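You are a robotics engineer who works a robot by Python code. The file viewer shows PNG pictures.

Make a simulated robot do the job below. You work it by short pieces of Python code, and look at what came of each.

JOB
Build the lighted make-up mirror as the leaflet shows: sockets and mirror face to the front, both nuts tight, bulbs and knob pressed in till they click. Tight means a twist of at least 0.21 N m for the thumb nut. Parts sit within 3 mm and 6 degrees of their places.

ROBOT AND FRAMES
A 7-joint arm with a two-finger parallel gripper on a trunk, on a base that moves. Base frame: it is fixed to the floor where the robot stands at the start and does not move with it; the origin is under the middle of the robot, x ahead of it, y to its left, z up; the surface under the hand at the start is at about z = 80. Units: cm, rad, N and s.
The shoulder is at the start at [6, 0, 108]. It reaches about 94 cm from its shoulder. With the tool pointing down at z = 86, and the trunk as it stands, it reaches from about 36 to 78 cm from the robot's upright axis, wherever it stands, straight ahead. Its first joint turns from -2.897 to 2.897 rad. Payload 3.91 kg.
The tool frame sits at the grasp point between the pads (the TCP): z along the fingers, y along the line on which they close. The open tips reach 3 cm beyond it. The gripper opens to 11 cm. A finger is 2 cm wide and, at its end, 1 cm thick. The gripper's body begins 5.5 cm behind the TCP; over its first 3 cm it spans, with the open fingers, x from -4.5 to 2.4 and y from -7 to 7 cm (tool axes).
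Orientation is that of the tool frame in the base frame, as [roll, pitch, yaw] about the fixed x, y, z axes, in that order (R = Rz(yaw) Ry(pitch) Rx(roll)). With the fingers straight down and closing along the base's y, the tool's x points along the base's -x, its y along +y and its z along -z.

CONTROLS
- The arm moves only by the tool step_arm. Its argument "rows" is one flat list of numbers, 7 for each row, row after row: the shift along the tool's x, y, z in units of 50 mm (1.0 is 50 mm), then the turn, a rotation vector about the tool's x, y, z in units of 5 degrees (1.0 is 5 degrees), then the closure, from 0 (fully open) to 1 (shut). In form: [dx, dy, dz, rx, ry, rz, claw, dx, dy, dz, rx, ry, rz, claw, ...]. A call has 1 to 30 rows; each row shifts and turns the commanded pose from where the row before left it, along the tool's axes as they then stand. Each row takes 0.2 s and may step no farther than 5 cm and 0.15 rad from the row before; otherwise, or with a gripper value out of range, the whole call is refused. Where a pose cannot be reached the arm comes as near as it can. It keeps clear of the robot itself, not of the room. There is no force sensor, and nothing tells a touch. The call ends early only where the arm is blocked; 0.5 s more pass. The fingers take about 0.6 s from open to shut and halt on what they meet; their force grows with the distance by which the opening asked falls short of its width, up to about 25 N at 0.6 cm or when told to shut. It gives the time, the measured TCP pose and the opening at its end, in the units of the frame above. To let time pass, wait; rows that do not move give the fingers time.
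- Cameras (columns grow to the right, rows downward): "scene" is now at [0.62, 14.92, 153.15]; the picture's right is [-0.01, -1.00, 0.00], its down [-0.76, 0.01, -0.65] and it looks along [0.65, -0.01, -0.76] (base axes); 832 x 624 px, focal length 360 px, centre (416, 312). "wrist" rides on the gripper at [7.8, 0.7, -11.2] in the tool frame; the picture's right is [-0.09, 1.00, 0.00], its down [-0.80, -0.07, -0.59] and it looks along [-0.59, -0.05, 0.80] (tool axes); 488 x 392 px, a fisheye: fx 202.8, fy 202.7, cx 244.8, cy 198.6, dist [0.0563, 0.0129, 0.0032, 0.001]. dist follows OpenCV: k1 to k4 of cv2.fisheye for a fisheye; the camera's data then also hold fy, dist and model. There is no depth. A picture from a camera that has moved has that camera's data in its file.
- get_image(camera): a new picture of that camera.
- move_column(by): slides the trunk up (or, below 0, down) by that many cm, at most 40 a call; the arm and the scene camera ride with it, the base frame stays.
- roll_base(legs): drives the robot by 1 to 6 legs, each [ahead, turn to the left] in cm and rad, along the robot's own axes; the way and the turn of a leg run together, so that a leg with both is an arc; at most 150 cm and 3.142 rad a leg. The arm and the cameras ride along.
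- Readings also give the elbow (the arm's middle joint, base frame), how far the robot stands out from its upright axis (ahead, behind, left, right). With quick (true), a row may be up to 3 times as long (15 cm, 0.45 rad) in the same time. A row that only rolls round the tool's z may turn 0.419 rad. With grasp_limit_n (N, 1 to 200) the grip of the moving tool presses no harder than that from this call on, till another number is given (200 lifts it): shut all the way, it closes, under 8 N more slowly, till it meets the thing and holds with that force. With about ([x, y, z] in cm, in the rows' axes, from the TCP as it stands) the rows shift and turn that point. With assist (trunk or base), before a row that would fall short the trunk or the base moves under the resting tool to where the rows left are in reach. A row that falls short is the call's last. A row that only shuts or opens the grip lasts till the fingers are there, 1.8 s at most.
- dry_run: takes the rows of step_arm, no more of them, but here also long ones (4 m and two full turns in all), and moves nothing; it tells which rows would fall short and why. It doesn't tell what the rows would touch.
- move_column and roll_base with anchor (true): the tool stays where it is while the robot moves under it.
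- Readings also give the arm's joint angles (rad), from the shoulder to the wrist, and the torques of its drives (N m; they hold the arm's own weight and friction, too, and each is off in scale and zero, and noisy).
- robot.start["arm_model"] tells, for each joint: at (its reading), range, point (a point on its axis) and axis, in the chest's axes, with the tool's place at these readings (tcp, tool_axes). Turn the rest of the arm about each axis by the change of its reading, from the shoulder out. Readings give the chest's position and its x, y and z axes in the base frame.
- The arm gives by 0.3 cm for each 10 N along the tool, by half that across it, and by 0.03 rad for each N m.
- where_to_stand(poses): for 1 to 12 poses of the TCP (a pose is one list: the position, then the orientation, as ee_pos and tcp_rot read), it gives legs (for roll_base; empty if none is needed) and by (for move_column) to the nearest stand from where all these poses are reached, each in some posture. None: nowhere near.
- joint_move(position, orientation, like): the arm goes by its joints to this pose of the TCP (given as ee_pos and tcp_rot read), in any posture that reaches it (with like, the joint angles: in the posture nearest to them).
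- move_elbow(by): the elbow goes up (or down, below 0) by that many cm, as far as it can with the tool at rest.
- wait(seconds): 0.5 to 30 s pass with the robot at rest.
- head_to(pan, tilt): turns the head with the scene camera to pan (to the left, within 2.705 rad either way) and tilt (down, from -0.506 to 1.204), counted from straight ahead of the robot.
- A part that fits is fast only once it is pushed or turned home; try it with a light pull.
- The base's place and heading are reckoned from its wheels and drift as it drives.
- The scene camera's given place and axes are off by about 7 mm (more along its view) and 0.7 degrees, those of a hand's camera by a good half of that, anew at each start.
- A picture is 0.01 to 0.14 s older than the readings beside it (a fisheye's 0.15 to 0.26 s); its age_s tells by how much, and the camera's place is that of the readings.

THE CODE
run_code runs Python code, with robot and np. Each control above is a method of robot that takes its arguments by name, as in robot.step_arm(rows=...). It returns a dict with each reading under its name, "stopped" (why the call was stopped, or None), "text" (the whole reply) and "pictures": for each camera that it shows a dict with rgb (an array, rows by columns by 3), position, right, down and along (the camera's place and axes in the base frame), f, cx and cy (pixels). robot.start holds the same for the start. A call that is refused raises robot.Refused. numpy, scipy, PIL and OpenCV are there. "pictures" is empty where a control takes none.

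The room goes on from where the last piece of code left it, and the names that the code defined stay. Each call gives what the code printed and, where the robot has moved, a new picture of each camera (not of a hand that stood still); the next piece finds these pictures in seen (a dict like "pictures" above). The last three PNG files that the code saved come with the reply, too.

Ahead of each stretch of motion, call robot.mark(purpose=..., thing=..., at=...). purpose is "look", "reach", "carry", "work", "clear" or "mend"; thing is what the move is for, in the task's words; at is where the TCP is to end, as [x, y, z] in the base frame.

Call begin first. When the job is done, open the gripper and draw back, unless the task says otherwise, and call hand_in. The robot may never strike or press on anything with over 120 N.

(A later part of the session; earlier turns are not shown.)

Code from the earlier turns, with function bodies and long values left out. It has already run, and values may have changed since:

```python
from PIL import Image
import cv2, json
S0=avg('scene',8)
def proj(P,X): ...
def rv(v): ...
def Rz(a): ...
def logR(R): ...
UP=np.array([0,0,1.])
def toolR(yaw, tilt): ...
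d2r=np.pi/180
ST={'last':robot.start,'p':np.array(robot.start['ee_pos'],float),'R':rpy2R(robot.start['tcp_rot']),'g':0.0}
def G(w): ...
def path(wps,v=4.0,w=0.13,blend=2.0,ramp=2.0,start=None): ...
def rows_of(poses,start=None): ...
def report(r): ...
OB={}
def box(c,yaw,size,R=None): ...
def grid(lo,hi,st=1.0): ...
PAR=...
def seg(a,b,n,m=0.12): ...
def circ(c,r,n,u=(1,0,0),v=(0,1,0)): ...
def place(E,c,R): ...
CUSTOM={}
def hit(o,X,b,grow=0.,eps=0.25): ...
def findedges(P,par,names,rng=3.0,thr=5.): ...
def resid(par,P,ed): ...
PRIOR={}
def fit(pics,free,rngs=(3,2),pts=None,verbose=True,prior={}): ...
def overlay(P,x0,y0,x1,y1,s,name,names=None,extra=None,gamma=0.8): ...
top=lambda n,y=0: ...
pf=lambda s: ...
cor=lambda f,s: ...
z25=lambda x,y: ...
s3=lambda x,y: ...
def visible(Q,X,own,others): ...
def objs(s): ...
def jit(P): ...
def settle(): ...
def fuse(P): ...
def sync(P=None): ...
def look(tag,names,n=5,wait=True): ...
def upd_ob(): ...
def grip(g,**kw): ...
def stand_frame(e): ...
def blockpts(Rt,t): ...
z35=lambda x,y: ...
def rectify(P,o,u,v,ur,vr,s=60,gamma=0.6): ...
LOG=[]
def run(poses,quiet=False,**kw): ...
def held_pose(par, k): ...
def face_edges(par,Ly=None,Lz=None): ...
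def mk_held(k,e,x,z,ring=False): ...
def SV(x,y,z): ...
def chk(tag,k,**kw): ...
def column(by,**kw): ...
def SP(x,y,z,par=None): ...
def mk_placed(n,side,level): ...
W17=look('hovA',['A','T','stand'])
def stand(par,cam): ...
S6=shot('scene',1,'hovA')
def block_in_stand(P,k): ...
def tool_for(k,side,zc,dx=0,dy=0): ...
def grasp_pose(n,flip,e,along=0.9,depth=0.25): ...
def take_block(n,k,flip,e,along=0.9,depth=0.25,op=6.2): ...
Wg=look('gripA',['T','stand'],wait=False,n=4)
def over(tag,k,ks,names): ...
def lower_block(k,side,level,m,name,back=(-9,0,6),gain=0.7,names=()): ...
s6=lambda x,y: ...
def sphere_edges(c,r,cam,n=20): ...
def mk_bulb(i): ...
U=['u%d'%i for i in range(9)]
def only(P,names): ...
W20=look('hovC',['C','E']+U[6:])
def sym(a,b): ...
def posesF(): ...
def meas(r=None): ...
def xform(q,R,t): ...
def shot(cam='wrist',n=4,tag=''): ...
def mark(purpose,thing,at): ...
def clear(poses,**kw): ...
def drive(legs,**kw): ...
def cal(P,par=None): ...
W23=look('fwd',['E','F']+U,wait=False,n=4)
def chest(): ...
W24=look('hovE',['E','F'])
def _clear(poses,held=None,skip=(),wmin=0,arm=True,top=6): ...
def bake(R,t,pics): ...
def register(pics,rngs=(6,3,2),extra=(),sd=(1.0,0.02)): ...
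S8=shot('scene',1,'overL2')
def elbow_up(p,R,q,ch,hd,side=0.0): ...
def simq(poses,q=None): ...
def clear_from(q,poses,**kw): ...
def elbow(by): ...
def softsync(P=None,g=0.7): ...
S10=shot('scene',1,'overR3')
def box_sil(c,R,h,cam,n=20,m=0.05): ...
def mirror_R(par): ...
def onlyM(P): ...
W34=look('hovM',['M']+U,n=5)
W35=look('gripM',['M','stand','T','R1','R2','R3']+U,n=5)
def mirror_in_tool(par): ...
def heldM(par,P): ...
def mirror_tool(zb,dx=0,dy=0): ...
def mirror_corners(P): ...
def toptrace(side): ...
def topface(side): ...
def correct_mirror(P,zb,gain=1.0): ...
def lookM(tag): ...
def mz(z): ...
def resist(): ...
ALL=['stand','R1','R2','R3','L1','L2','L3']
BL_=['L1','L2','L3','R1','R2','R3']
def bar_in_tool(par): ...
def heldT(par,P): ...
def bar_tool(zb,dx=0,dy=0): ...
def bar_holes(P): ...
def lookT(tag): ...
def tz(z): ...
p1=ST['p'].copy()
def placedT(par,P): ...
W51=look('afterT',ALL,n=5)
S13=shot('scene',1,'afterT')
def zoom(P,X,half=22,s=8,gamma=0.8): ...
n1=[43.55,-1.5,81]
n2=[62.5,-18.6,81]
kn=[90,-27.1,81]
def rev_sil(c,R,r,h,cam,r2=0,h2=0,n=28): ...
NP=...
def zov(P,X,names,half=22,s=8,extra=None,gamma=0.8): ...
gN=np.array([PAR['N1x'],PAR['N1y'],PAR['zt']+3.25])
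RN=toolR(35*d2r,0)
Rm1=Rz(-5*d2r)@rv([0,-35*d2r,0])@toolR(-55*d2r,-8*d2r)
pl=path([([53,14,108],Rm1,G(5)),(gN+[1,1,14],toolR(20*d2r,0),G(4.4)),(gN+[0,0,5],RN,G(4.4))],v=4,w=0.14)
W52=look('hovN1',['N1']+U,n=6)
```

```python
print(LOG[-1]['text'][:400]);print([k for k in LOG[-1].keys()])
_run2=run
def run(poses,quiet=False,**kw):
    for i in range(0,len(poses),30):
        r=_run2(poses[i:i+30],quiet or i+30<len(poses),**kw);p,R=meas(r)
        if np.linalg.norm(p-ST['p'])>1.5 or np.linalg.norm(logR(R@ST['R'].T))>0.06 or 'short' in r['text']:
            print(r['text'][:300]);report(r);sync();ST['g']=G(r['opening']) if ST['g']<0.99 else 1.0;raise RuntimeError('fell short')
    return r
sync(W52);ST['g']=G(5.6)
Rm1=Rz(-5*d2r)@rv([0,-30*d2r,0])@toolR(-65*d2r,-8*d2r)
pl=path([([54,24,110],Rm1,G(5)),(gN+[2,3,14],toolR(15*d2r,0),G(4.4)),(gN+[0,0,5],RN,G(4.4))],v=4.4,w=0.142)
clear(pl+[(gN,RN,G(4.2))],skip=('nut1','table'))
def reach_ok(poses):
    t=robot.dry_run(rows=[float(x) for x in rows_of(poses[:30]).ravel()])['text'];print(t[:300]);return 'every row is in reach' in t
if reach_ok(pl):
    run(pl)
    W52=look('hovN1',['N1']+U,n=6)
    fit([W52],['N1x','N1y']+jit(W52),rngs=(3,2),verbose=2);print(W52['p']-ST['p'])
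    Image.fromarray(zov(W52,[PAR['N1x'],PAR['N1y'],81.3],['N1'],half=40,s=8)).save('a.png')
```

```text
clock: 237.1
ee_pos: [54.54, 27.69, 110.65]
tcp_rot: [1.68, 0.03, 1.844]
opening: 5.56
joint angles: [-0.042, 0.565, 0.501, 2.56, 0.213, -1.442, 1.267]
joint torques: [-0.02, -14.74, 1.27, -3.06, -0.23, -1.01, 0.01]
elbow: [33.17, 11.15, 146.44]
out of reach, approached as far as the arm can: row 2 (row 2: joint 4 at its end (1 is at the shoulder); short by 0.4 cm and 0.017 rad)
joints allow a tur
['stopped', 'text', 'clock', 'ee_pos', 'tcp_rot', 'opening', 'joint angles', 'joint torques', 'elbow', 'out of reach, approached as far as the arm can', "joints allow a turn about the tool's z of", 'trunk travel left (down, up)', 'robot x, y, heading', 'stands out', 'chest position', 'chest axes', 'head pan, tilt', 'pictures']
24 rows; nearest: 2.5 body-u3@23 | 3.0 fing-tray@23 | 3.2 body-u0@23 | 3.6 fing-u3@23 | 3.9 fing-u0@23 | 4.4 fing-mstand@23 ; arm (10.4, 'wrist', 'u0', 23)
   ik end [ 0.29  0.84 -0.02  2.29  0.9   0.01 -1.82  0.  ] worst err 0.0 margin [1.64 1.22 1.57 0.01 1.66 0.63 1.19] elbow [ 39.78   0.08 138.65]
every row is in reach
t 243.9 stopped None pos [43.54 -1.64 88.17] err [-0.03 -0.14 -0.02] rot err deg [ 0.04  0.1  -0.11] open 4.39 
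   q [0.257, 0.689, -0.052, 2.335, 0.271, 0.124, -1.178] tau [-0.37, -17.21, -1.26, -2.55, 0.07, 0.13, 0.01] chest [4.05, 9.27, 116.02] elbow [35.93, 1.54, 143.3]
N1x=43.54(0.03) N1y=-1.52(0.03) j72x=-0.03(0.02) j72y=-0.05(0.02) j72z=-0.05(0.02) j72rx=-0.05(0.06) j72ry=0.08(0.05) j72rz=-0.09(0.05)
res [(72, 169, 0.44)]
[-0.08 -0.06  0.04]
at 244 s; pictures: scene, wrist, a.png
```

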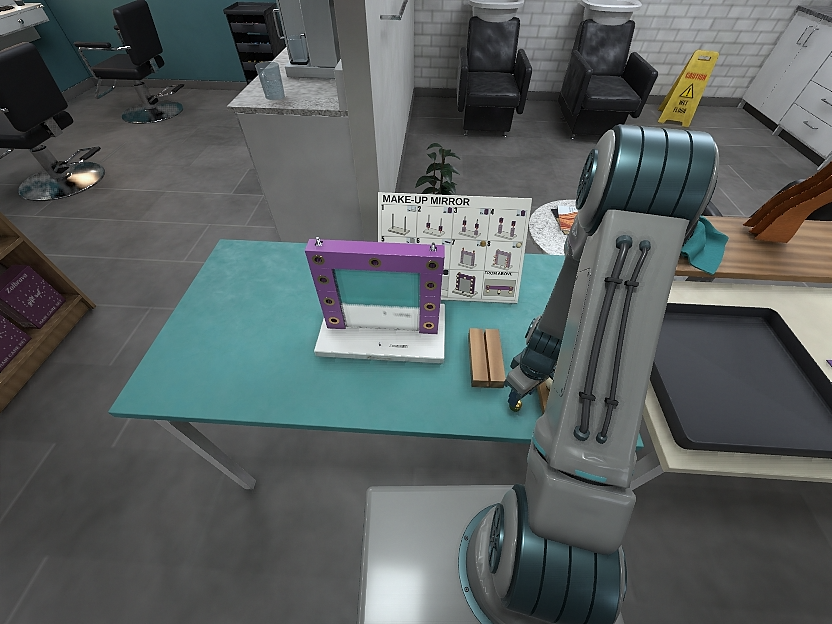

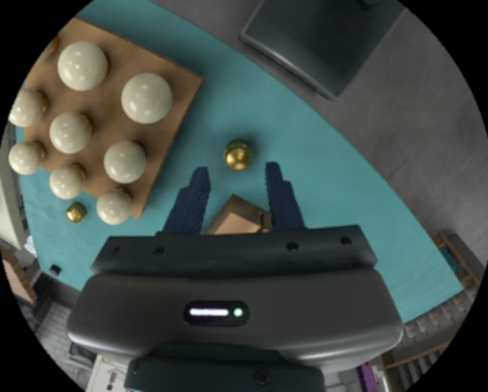

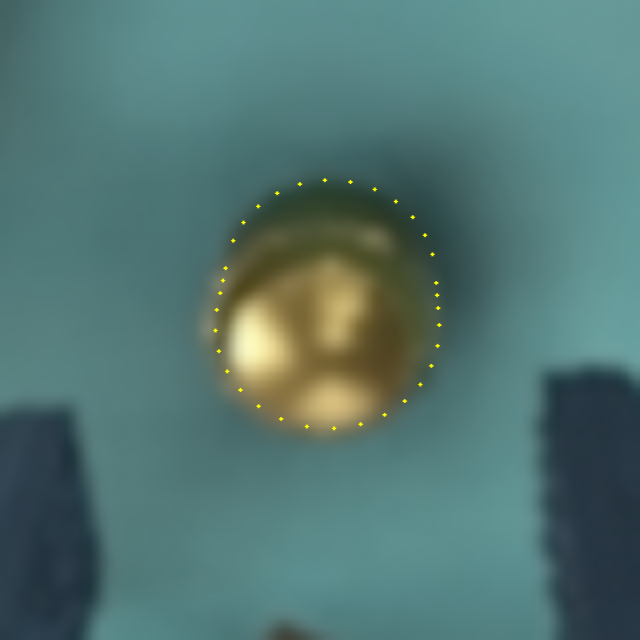

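```python
S14=shot('scene',1,'hovN1');S14['free']=True;S14['names']=ALL;S14['occ']=[OB['mirror']]
s0=[PAR[k] for k in('sx','sy','sa')];fit([S14],['sx','sy','sa','QzL','QzR'],rngs=(2,2));print(s0[:2],s0[2]/d2r);PAR['sx'],PAR['sy'],PAR['sa']=s0
gN=np.array([PAR['N1x']+0.03,PAR['N1y']+0.05,PAR['zt']+3.22])
run(path([(gN+[0,0,2],RN,G(3.8)),(gN,RN,G(3.8),0.6)],v=2),quiet=True);r=grip(1.0)
W53=look('gripN1',U,n=6);fit([W53],jit(W53),rngs=(2,),verbose=False);Q=cal(W53)
nb=Q['R'].T@(np.array([PAR['N1x'],PAR['N1y'],PAR['zt']])-Q['p']);print('nut bottom in tool',nb)
Image.fromarray(zov(W53,[PAR['N1x'],PAR['N1y'],81.3],['N1'],half=40,s=9,gamma=0.6,extra=rev_sil(np.array([PAR['N1x'],PAR['N1y'],PAR['zt']]),np.eye(3),PAR['Nr'],PAR['Nh'],Q['position'],PAR['Nr2'],PAR['Nh2'])[0])).save('a.png')
```

```text
sx=67.20(0.03) sy=31.04(0.01) sa=-4.51(0.11) QzL=-0.02(0.05) QzR=-0.04(0.05)
res [(73, 372, 0.15)]
[67.10406894831128, 31.107517464236274] -4.548953493020997
t 246.5 stopped None pos [43.51 -1.62 83.08] err [-0.06 -0.15 -0.08] rot err deg [ 0.09  0.13 -0.17] open 2.56 
   q [0.297, 0.84, -0.003, 2.293, 0.264, 0.01, -1.173] tau [-0.1, -17.41, -0.64, -1.79, 0.03, 0.01, -0.06] chest [3.9, 9.27, 116.02] elbow [39.25, -0.24, 138.61]
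nut bottom in tool [-0.12 -0.02  3.14]
at 247 s; pictures: scene, wrist, a.png
```

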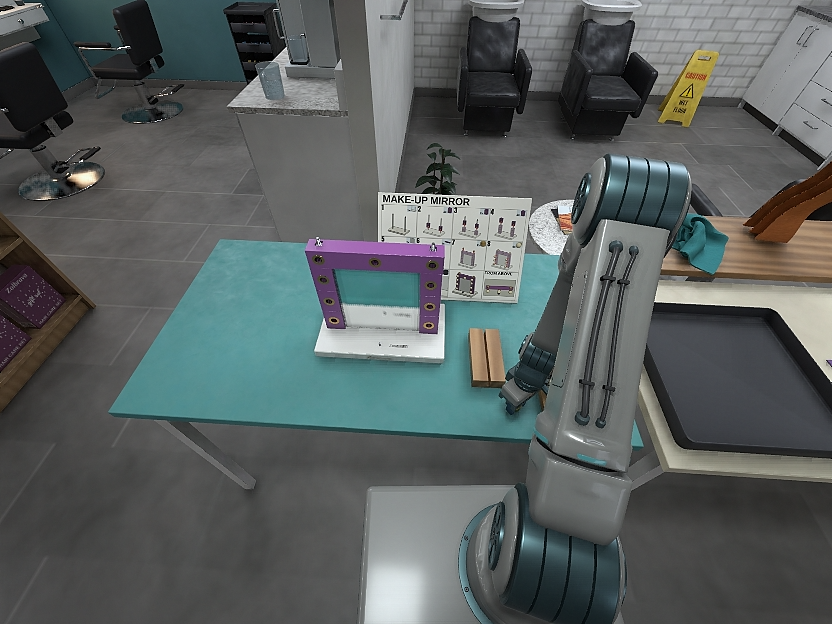

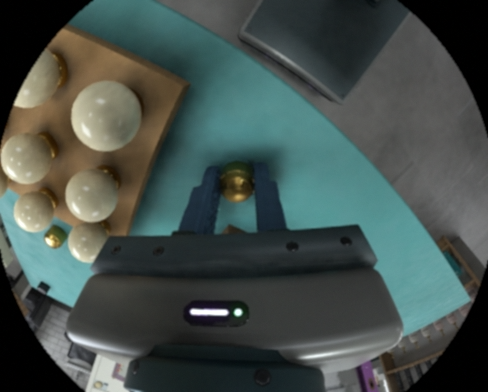

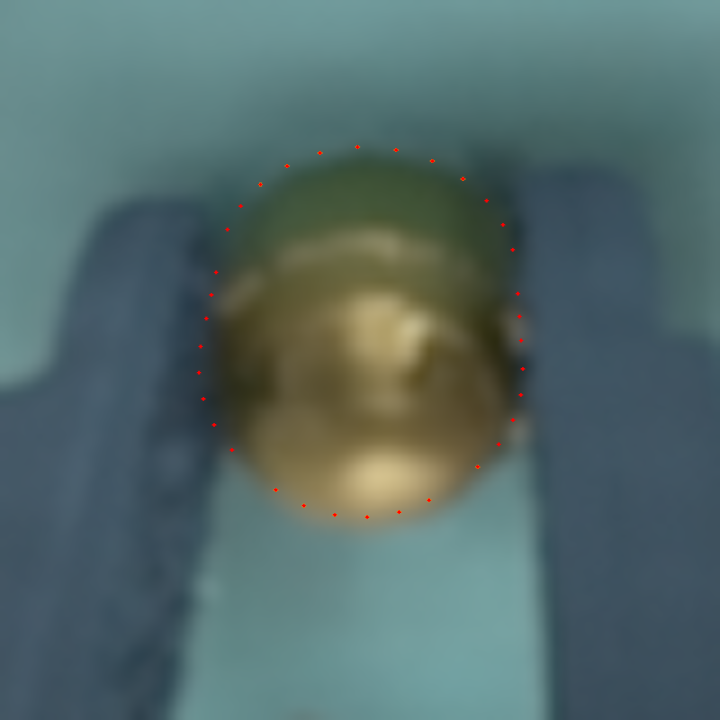

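```python
NB=np.array([-0.14,0,3.14]);OB.pop('nut1')
def bartop(par,P):
    R=Rz(par['sa']);c=SP(-par['hole']+par['Qx'],par['Qy'],27.5,par);H=3.9
    E=[seg([x,-15,0],[x,15,0],50,0.02) for x in(0,H)]+[seg([0,s*15,0],[H,s*15,0],8) for s in(-1,1)]
    return (*place(E,c,R),[])
CUSTOM['Qt']=bartop;PAR.update(QzL=0.,QzR=0.)
def nut_tool(side,zb,yaw,off=(0,0)):
    R=toolR(yaw,0);return SP(off[0],side*12.52+off[1],zb)-R@NB,R
heldn=grid([-1.3,-1.3,-2.7],[1.3,1.3,0])+NB
yaw0=166*d2r;pn,Rn=nut_tool(-1,30.0,yaw0);g0=ST['p'].copy()
pl=path([(g0+[0,0,8],None,None,0.8),([54,7,113],toolR(105*d2r,0),None),(pn+[-1,-1,3],Rn,None),(pn,Rn,None,0.6)],v=4,w=0.14)
clear(pl,held=heldn,wmin=2.6,skip=('table',))
mark('carry','thumb nut',pn);run(pl)
def lookN(tag,side,n=5):
    P=look(tag,['Qt','Q','stand']+BL_,n=n);P['occ']=[OB['mirror'],box(P['p']+P['R']@(NB-[0,0,1.3]),0,[2.4,2.4,2.6])]
    fit([P],jit(P),rngs=(3,2),verbose=2);Q=cal(P);m=Rz(PAR['sa']).T@(Q['p']+Q['R']@NB-SP(0,side*12.52,0))
    print('nut bottom',m,'axis',Q['R'][:2,2]/d2r,'err',P['p']-ST['p'],ST['last']['joint torques'],ST['last']["joints allow a turn about the tool's z of"] if "joints allow a turn about the tool's z of" in ST['last'] else '');return P,m
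W54,m=lookN('overN1',-1)
overlay(W54,130,60,400,250,4,'a.png',extra=np.vstack([circ(SP(0,-12.52,z),0.4,10)[0] for z in(27.5,29)]),gamma=0.7)
```

```text
23 rows; nearest: 1.0 held-postR@22 | 1.3 fing-postR@22 | 2.5 held-topbar@22 | 2.6 fing-topbar@22 | 3.3 body-u3@0 | 3.8 fing-tray@0 ; arm (11.2, 'wrist', 'u0', 0)
   ik end [ 0.04  0.57  0.33  1.41 -0.19  1.19 -2.59  0.  ] worst err 0.0 margin [2.58 1.24 2.23 0.23 2.6  0.79 0.41] elbow [ 33.74   9.03 146.11]
t 252.0 stopped None pos [ 66.11  18.44 116.04] err [-0.13 -0.15 -0.02] rot err deg [-0.02  0.06  0.09] open 2.56 
   q [0.012, 0.562, 0.284, 1.419, -0.162, 1.187, -2.611] tau [0.2, -20.32, 1.07, -7.6, 0.07, -0.04, -0.05] chest [3.9, 9.29, 116.01] elbow [33.47, 9.51, 146.1]
j75x=0.06(0.02) j75y=0.02(0.03) j75z=-0.07(0.03) j75rx=-0.05(0.04) j75ry=-0.06(0.06) j75rz=-0.10(0.05)
res [(75, 132, 0.36)]
nut bottom [-0.01 -0.07 29.9 ] axis [-0.03 -0.04] err [-0.08 -0.09 -0.02] [-0.14, -20.65, 0.66, -7.45, 0.0, 0.1, -0.06]
at 253 s; pictures: scene, wrist, a.png
```

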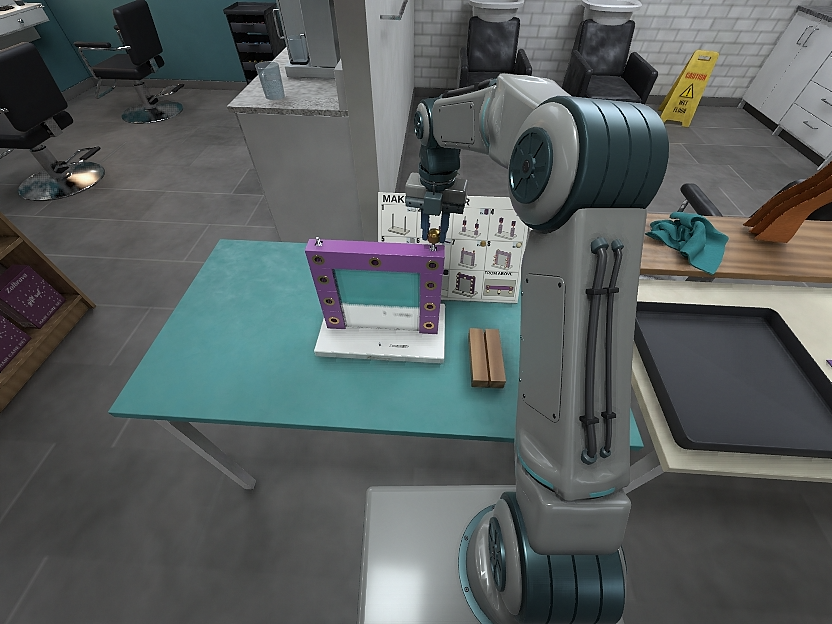

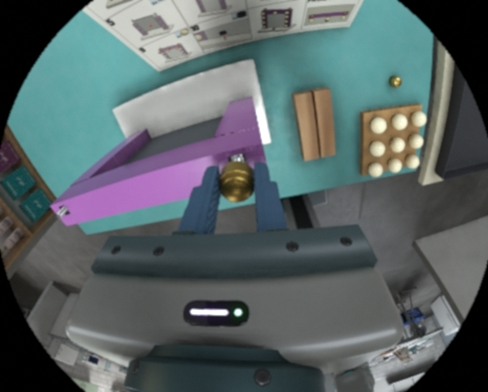

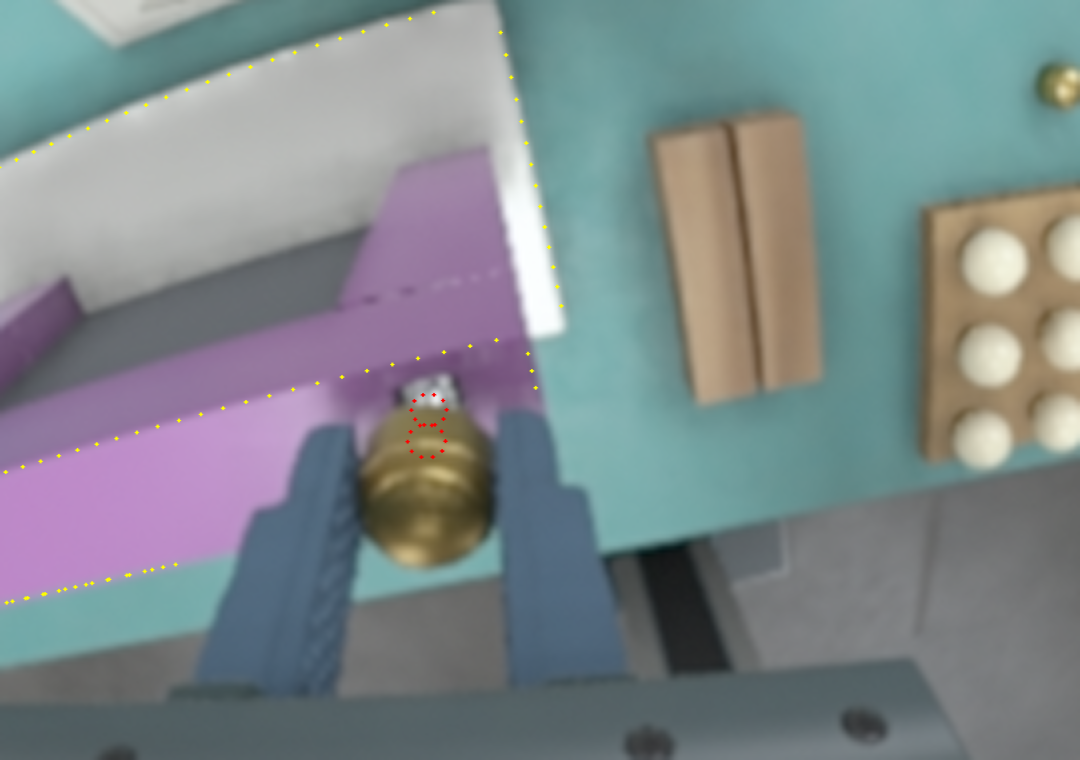

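```python
mark('work','thumb nut',nut_tool(-1,27.5,yaw0)[0])
AXC=ST['p']+ST['R']@NB+SV(-0.5*m[0],-0.7*m[1],0);ZC=SP(0,0,0)[2]
def nut_pose(zb,yaw):
    R=toolR(yaw,0);return np.array([AXC[0],AXC[1],ZC+zb])-R@NB,R
def nut_state(r=None):
    r=r or ST['last'];p,R=meas(r);b=p+R@NB;t=r['joint torques'];lag=(logR(ST['R'].T@R)[2])/d2r
    print('t %.1f zb %.2f err %s lag %.2f q7 %.2f open %.2f tau2 %.1f tau4 %.1f tau7 %.2f'%(r['clock'],b[2]-ZC,p-ST['p'],lag,r['joint angles'][6],r['opening'],t[1],t[3],t[6]));return b[2]-ZC,(p-ST['p'])[2],t
for zb in (29.2,28.85,28.6,28.35,28.1):
    run(path([(*nut_pose(zb,yaw0),None)],v=0.3,blend=1.0),quiet=True);z,e,t=nut_state()
    if e>0.2 or t[1]>-18.3: break
```

```text
t 253.6 zb 29.12 err [-0.15 -0.07 -0.08] lag -0.09 q7 -2.61 open 2.56 tau2 -20.2 tau4 -7.9 tau7 0.00
t 254.6 zb 28.90 err [-0.06 -0.09  0.05] lag -0.09 q7 -2.61 open 2.56 tau2 -19.8 tau4 -8.2 tau7 0.00
t 255.4 zb 28.59 err [-0.08  0.03 -0.01] lag -0.09 q7 -2.61 open 2.56 tau2 -20.0 tau4 -8.1 tau7 -0.07
t 256.0 zb 28.32 err [-0.1   0.02 -0.03] lag -0.09 q7 -2.61 open 2.56 tau2 -20.2 tau4 -7.6 tau7 0.02
t 256.7 zb 28.20 err [-0.14 -0.15  0.1 ] lag -0.09 q7 -2.60 open 2.56 tau2 -20.3 tau4 -7.4 tau7 -0.06
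at 257 s; pictures: scene, wrist
```

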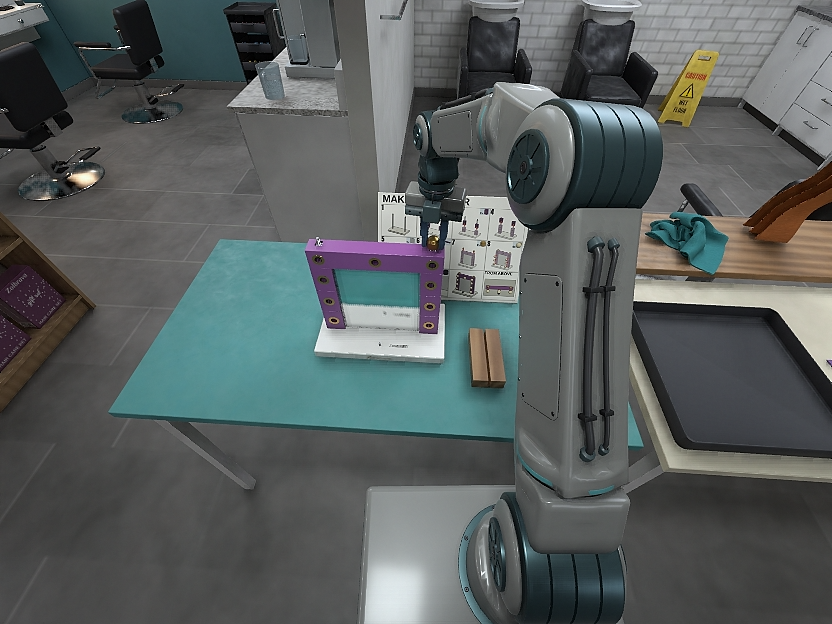

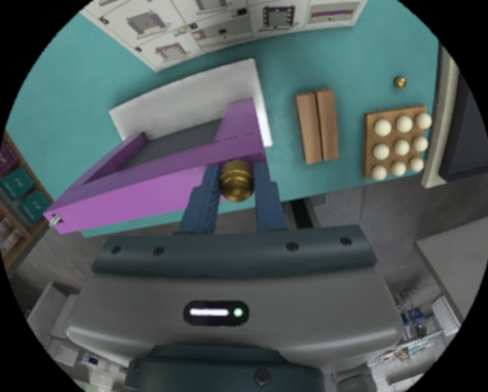

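```python
for zb in (27.9,27.7,27.5):
    run(path([(*nut_pose(zb,yaw0),None)],v=0.3,blend=1.0),quiet=True);z,e,t=nut_state()
    if e>0.2 or t[1]>-18.3: break
W55=look('touchN1',[],n=5)
Image.fromarray(np.hstack([overlay(P,195,135,280,220,6,None,names=[],gamma=0.7) for P in (W54,W55)])).save('a.png')
```

```text
t 257.4 zb 28.12 err [-0.07 -0.07  0.22] lag -0.09 q7 -2.60 open 2.56 tau2 -18.6 tau4 -6.9 tau7 -0.04
at 258 s; pictures: scene, wrist, a.png
```

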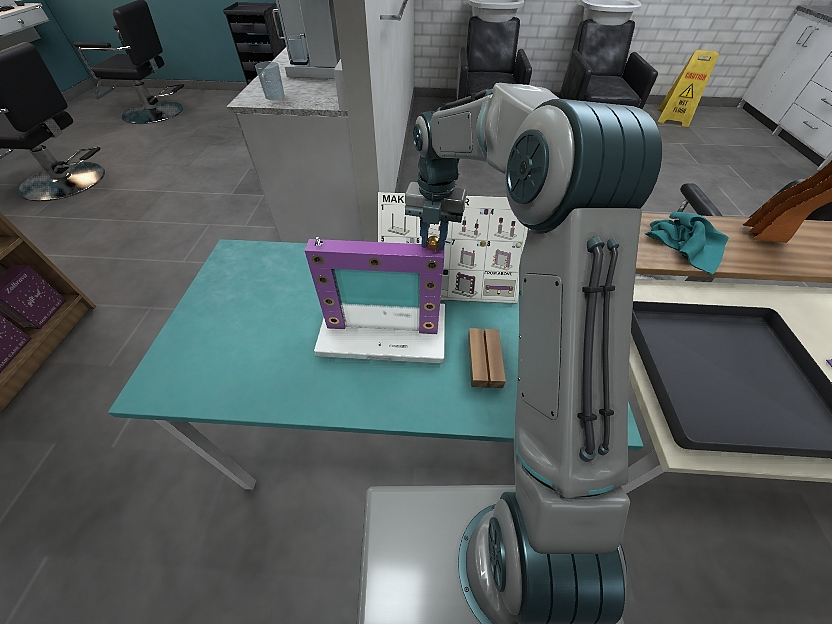

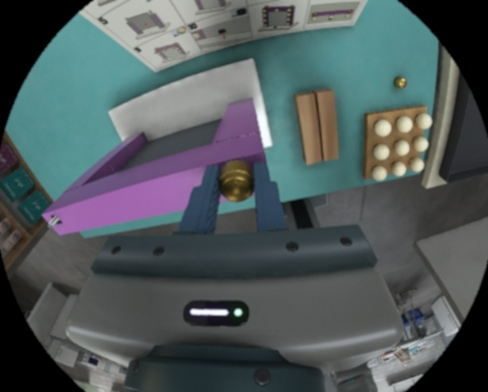

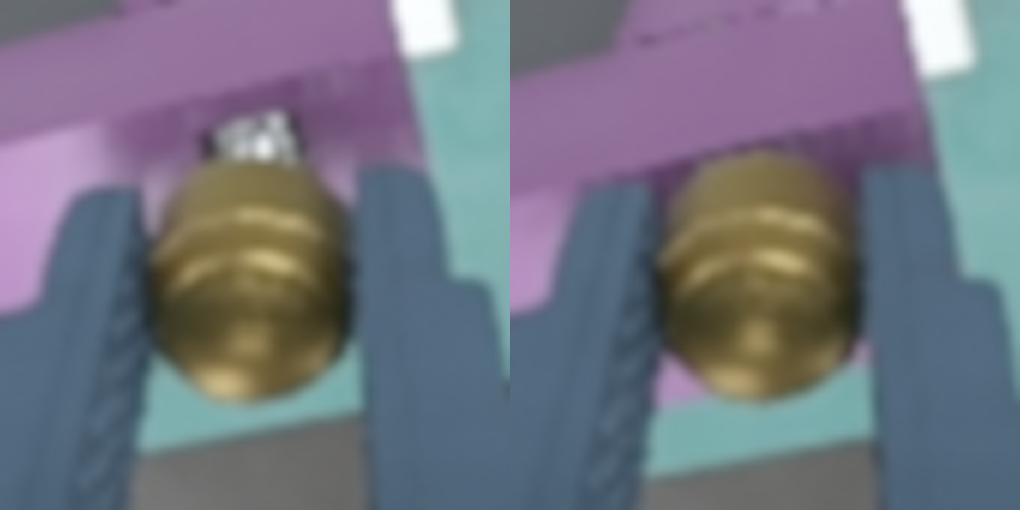

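```python
NS={'yaw':yaw0,'zb':27.9}
def turn(deg,dz=0.,w=0.14,**kw):
    n=int(np.ceil(abs(deg)*d2r/w-1e-9));y0,z0=NS['yaw'],NS['zb']
    ps=[(*nut_pose(z0+dz*i/n,y0-deg*d2r*i/n),1.0) for i in range(1,n+1)]
    NS['yaw']=y0-deg*d2r;NS['zb']=z0+dz
    run(ps,quiet=True,**kw);return nut_state()
z,e,t=turn(80,-0.03,grasp_limit_n=15)
if abs(t[6])<0.2: z,e,t=turn(80,-0.03)
```

```text
t 260.3 zb 28.07 err [-0.09 -0.14  0.2 ] lag -0.22 q7 -1.33 open 2.60 tau2 -18.9 tau4 -6.9 tau7 0.03
t 262.8 zb 28.01 err [-0.07 -0.07  0.17] lag 0.16 q7 -0.07 open 2.60 tau2 -19.6 tau4 -7.0 tau7 0.00
at 263 s; pictures: scene, wrist
```

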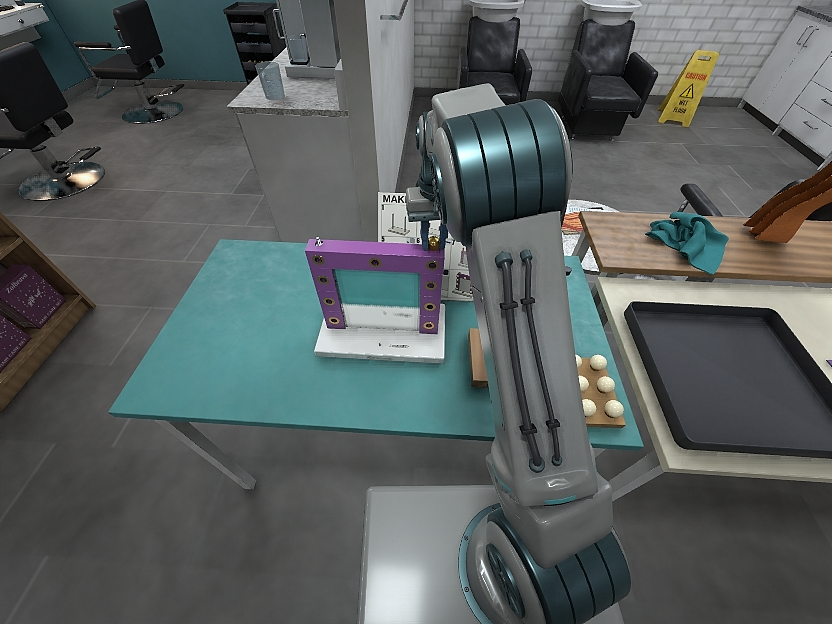

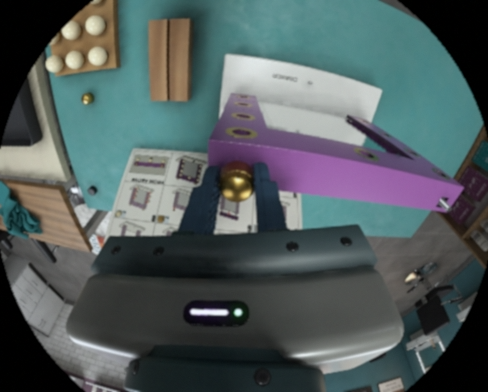

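```python
z,e,t=turn(180,-0.11)
print(ST['last']["joints allow a turn about the tool's z of"] if "joints allow a turn about the tool's z of" in ST['last'] else ST['last']['text'],ST['last']['joint angles'])
W56,m=lookN('stroke1',-1)
Image.fromarray(np.hstack([overlay(P,195,135,280,220,6,None,names=[],gamma=0.7) for P in (W55,W56)])).save('a.png')
```

```text
t 267.7 zb 27.96 err [-0.12 -0.11  0.23] lag 0.37 q7 2.75 open 2.60 tau2 -19.6 tau4 -7.4 tau7 -0.07
[0.524, -6.283] [-0.777, 0.777, -1.002, 1.449, 0.661, 1.279, 2.754]
j77x=0.07(0.02) j77y=0.01(0.03) j77z=-0.11(0.03) j77rx=-0.05(0.05) j77ry=-0.10(0.06) j77rz=-0.07(0.05)
res [(77, 124, 0.37)]
nut bottom [-0.02 -0.02 27.86] axis [-0.04 -0.23] err [-0.12 -0.06  0.25] [-2.52, -19.7, -5.05, -6.98, 0.67, 0.12, 0.06]
at 268 s; pictures: scene, wrist, a.png
```

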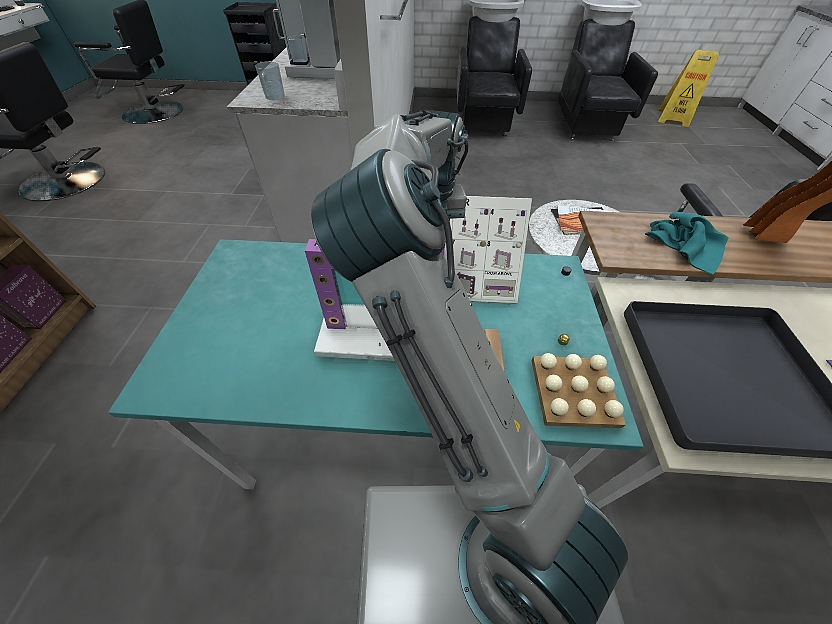

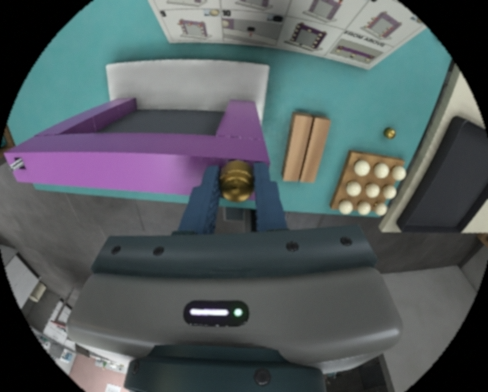

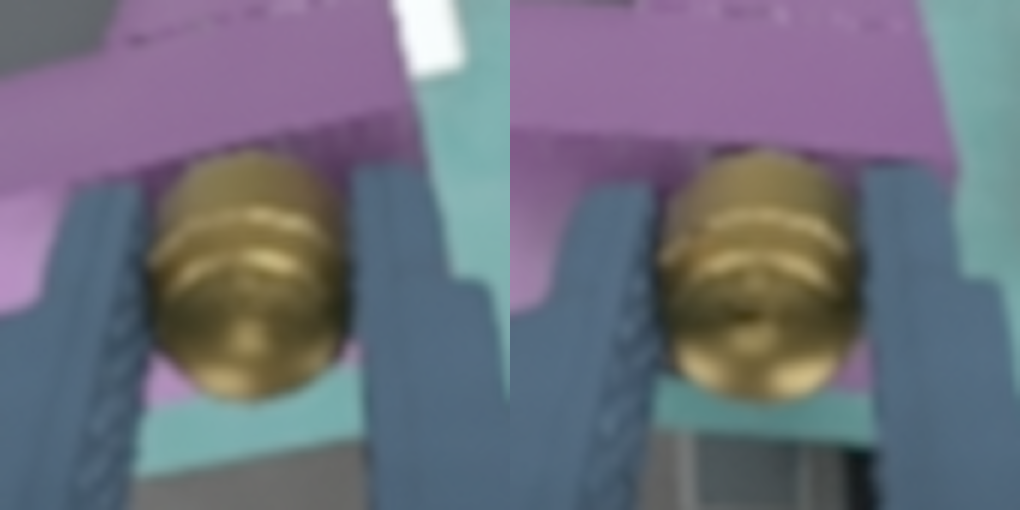

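```python
def roll_rows(deg,g,w):
    n=int(np.ceil(abs(deg)*d2r/w+1));s=np.ones(n);s[0]=s[-1]=0.5;s=np.cumsum(s)/s.sum()
    return [(ST['p'].copy(),toolR(NS['yaw']-deg*d2r*x,0),g) for x in s]
def regrip(zb,deg,**kw):
    global NB
    NB=np.array([0,0,3.3]);NS['zb']=zb;p,R=nut_pose(zb,NS['yaw'])
    run([(ST['p']+[0,0,0.15],R,G(3.4)),(p,R,G(4.6))],quiet=True)
    ps=roll_rows(-deg,G(4.6),0.4);ps[-1]=(*ps[-1][:2],G(3.6));NS['yaw']+=deg*d2r;run(ps,quiet=True)
    grip(1.0,quiet=True,**kw);return nut_state()
def spin(deg,dz,w=0.26,**kw):
    # press lightly in the first row, then roll only
    ps=[]
    if dz: ps=[(ST['p']+[0,0,dz],ST['R'],1.0)];NS['zb']+=dz
    rr=roll_rows(deg,1.0,w);ps+=[(p+[0,0,dz],R,g) for p,R,g in rr];NS['yaw']-=deg*d2r
    run(ps,quiet=True,**kw);return nut_state()
regrip(27.93,350)
z,e,t=spin(175,-0.15)
if abs(t[6])<0.2: z,e,t=spin(175,-0.08)
print(ST['last']['joint angles'],ST['last']['joint torques'])
```

```text
t 273.4 zb 28.12 err [-0.06 -0.07  0.19] lag 0.05 q7 -2.75 open 2.70 tau2 -20.6 tau4 -7.4 tau7 -0.01
t 276.7 zb 28.00 err [-0.07 -0.17  0.22] lag 0.03 q7 0.02 open 2.70 tau2 -18.4 tau4 -7.0 tau7 -0.01
t 279.9 zb 28.01 err [-0.17 -0.09  0.31] lag 0.14 q7 2.75 open 2.70 tau2 -17.8 tau4 -7.3 tau7 -0.10
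[-0.78, 0.777, -1.007, 1.449, 0.661, 1.285, 2.751] [-1.46, -17.83, -5.34, -7.27, 0.63, -0.31, -0.1]
at 280 s; pictures: scene, wrist
```

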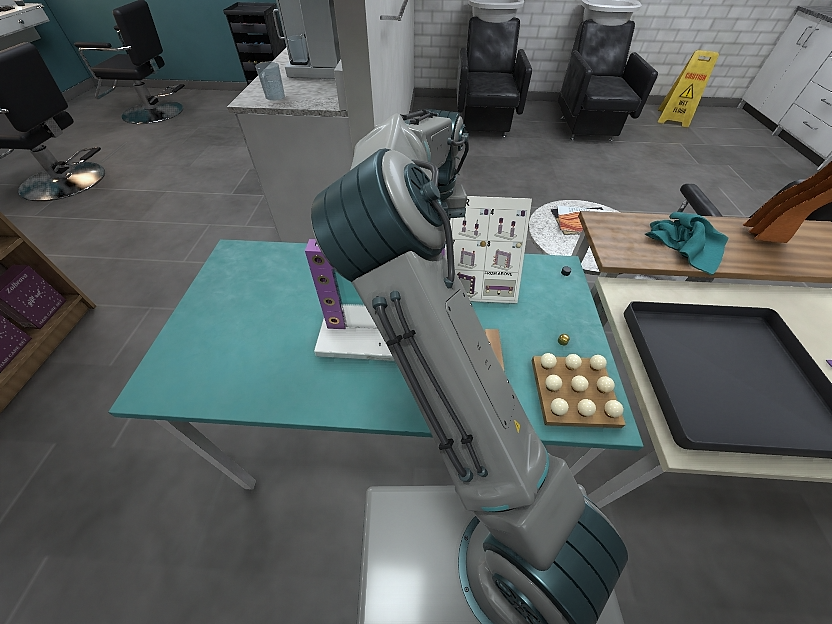

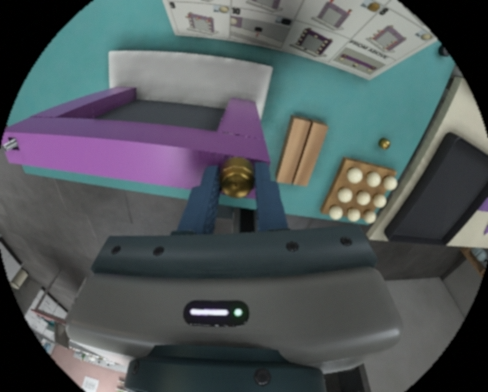

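```python
W57,m=lookN('stroke2',-1)
def side_view(P,side):
    Q=cal(P);c=SP(0,side*12.52,27.5);d=Q['position']-c;d[2]=0;d/=np.linalg.norm(d)
    return rectify(P,c,np.cross(d,UP),-UP,(-3,3),(-6,4),60,0.7)
Image.fromarray(np.hstack([side_view(P,-1) for P in (W55,W56,W57)])).save('a.png')
for P in (W55,W56,W57): print(P['p'],cal(P)['p'])
```

```text
j78x=0.07(0.02) j78y=0.01(0.03) j78z=-0.10(0.03) j78rx=-0.05(0.05) j78ry=-0.07(0.05) j78rz=-0.07(0.05)
res [(78, 127, 0.29)]
nut bottom [-0.06 -0.04 27.84] axis [-0.19 -0.22] err [-0.14 -0.08  0.25] [-1.37, -18.46, -4.72, -6.82, 0.74, -0.45, -0.06] 
[ 66.16  18.54 114.1 ] [ 66.16  18.54 114.1 ]
[ 66.14  18.63 114.04] [ 66.23  18.64 113.92]
[ 65.98  18.6  114.17] [ 66.06  18.61 114.06]
at 280 s; pictures: scene, wrist, a.png
```

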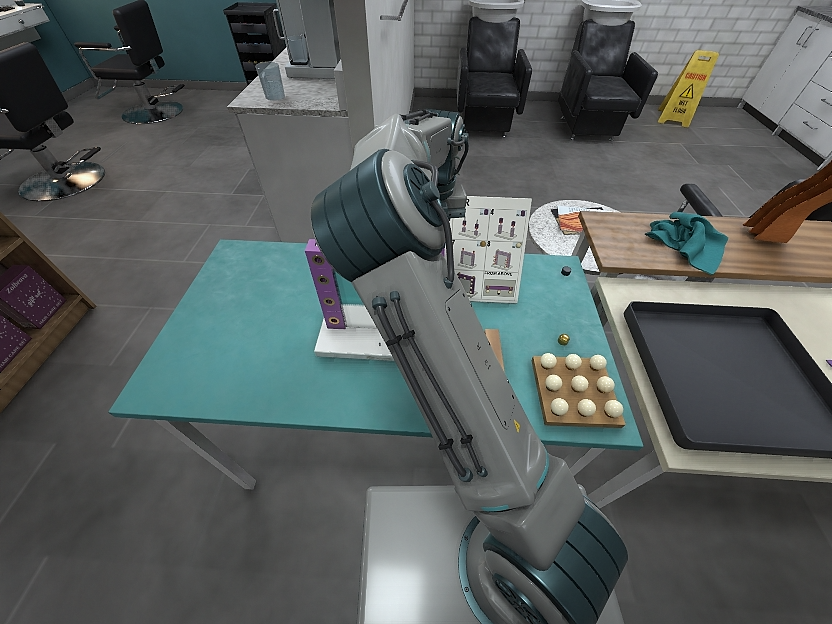

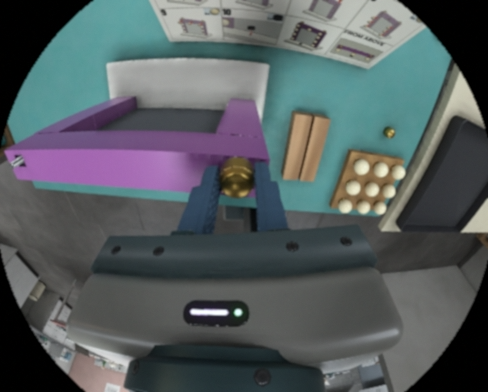

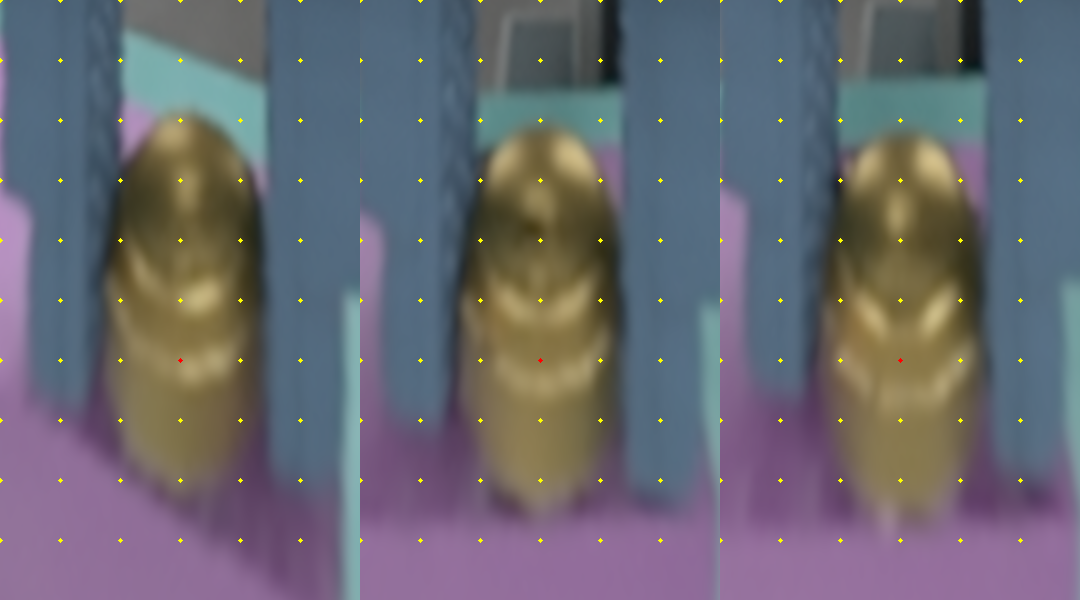

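```python
regrip(27.62,350)
for i in range(3):
    z,e,t=spin(116.67,-0.12 if i==0 else -0.04)
    if abs(t[6])>0.17: break
```

```text
t 285.9 zb 27.85 err [-0.06 -0.18  0.23] lag 0.05 q7 -2.76 open 2.72 tau2 -20.3 tau4 -6.6 tau7 -0.03
t 288.3 zb 27.57 err [-0.1  -0.25  0.07] lag 0.32 q7 -0.91 open 2.72 tau2 -19.7 tau4 -8.7 tau7 -0.08
t 290.7 zb 27.50 err [-0.15  0.04  0.04] lag -0.08 q7 0.93 open 2.72 tau2 -19.4 tau4 -7.8 tau7 -0.01
t 293.1 zb 27.67 err [ 0.04 -0.13  0.25] lag 0.42 q7 2.75 open 2.72 tau2 -19.4 tau4 -6.5 tau7 0.03
at 293 s; pictures: scene, wrist
```

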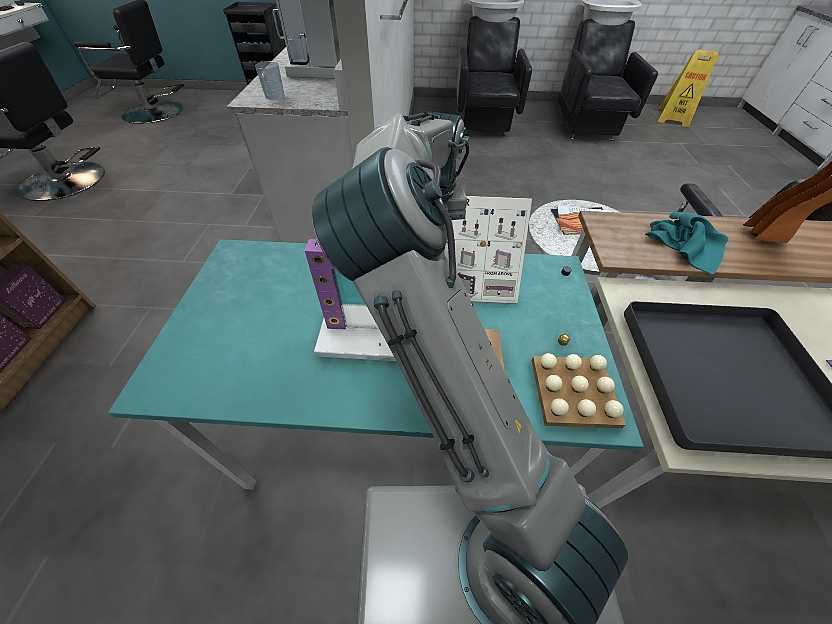

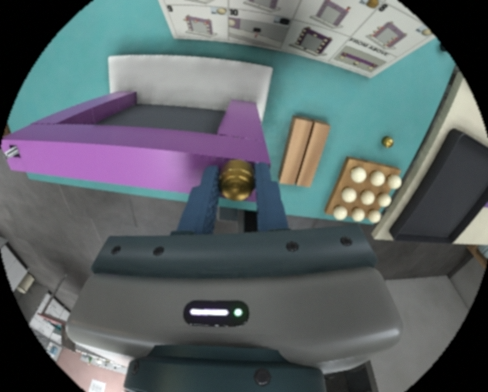

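```python
W58,m=lookN('stroke3',-1)
regrip(27.52,350)
for i in range(4):
    z,e,t=spin(87.5,-0.1 if i==0 else 0)
    if abs(t[6])>0.17: break
W59,m=lookN('stroke4',-1)
Image.fromarray(np.hstack([side_view(P,-1) for P in (W57,W58,W59)])).save('a.png')
```

```text
j79x=0.07(0.02) j79y=0.01(0.03) j79z=-0.10(0.03) j79rx=-0.07(0.04) j79ry=-0.09(0.06) j79rz=-0.08(0.05)
res [(79, 121, 0.38)]
nut bottom [ 0.06  0.   27.54] axis [0.24 0.13] err [-0.04 -0.07  0.24] [-1.62, -19.49, -5.48, -6.22, 0.18, 0.68, 0.01] 
t 299.2 zb 27.73 err [-0.07 -0.06  0.21] lag -0.02 q7 -2.75 open 2.69 tau2 -20.2 tau4 -7.3 tau7 -0.05
t 301.2 zb 27.69 err [-0.06 -0.04  0.27] lag -0.03 q7 -1.37 open 2.68 tau2 -20.0 tau4 -7.8 tau7 0.03
t 302.9 zb 27.57 err [-0.12 -0.22  0.15] lag 0.19 q7 0.01 open 2.68 tau2 -20.1 tau4 -8.3 tau7 -0.10
t 304.6 zb 27.54 err [-0.14 -0.25  0.12] lag 0.14 q7 1.38 open 2.68 tau2 -19.4 tau4 -7.4 tau7 -0.02
t 306.4 zb 27.52 err [-0.11 -0.22  0.1 ] lag 0.30 q7 2.75 open 2.64 tau2 -21.1 tau4 -8.1 tau7 -0.06
j80x=0.04(0.02) j80y=0.02(0.03) j80z=-0.08(0.03) j80rx=-0.01(0.05) j80ry=-0.03(0.06) j80rz=-0.05(0.05)
res [(80, 122, 0.27)]
nut bottom [ 0.01 -0.03 27.45] axis [-0.04 -0.04] err [-0.04 -0.11  0.11] [-1.88, -21.07, -5.61, -7.8, 0.79, 0.05, 0.02]
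at 307 s; pictures: scene, wrist, a.png
```

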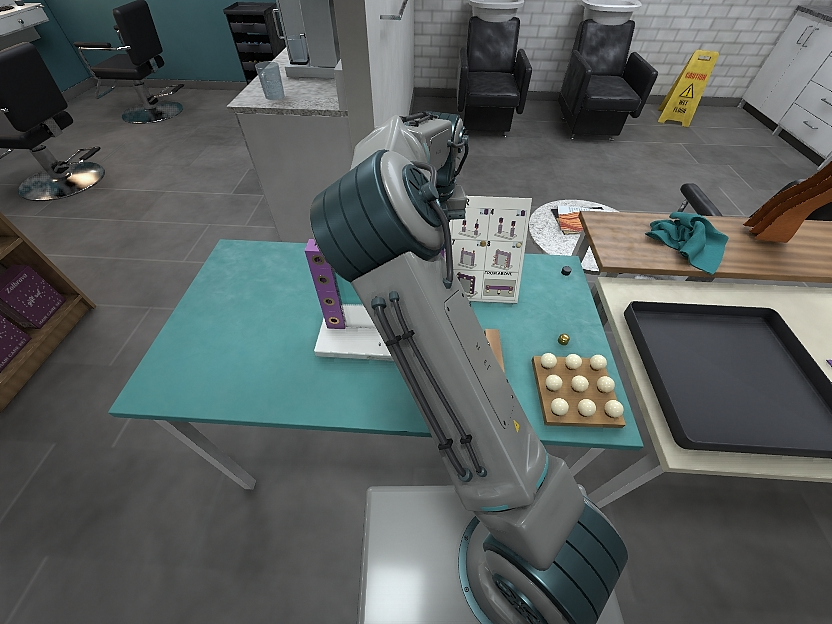

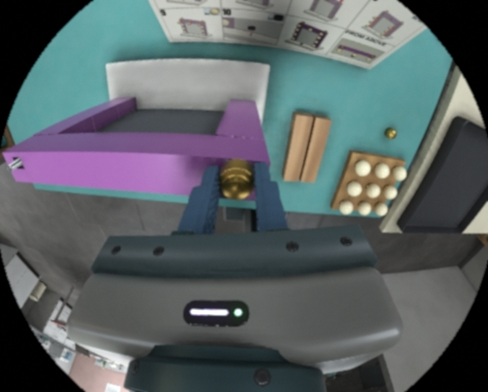

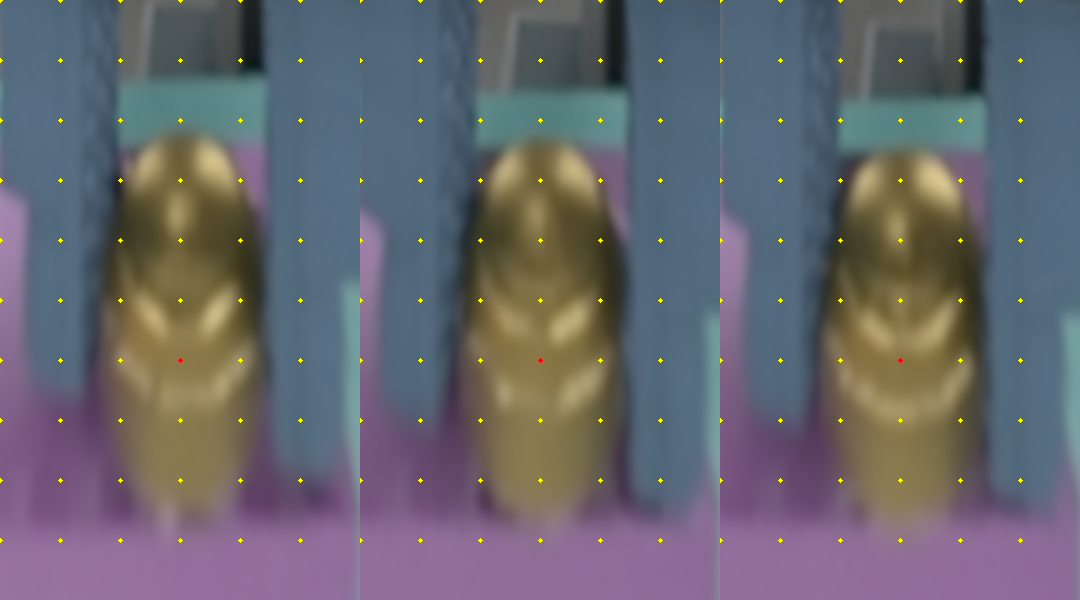

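```python
regrip(27.45,350)
for i in range(5):
    z,e,t=spin(70,-0.06 if i==0 else 0)
    if abs(t[6])>0.17: break
```

```text
t 312.2 zb 27.64 err [-0.09 -0.07  0.19] lag -0.07 q7 -2.75 open 2.59 tau2 -20.0 tau4 -7.5 tau7 0.02
t 314.0 zb 27.61 err [-0.05 -0.02  0.22] lag -0.52 q7 -1.66 open 2.59 tau2 -20.3 tau4 -7.8 tau7 0.13
t 315.6 zb 27.60 err [-0.05 -0.08  0.21] lag -0.33 q7 -0.54 open 2.74 tau2 -19.8 tau4 -7.2 tau7 0.07
t 317.3 zb 27.60 err [-0.07 -0.1   0.21] lag -0.25 q7 0.56 open 2.59 tau2 -19.9 tau4 -7.0 tau7 0.19
at 317 s; pictures: scene, wrist
```

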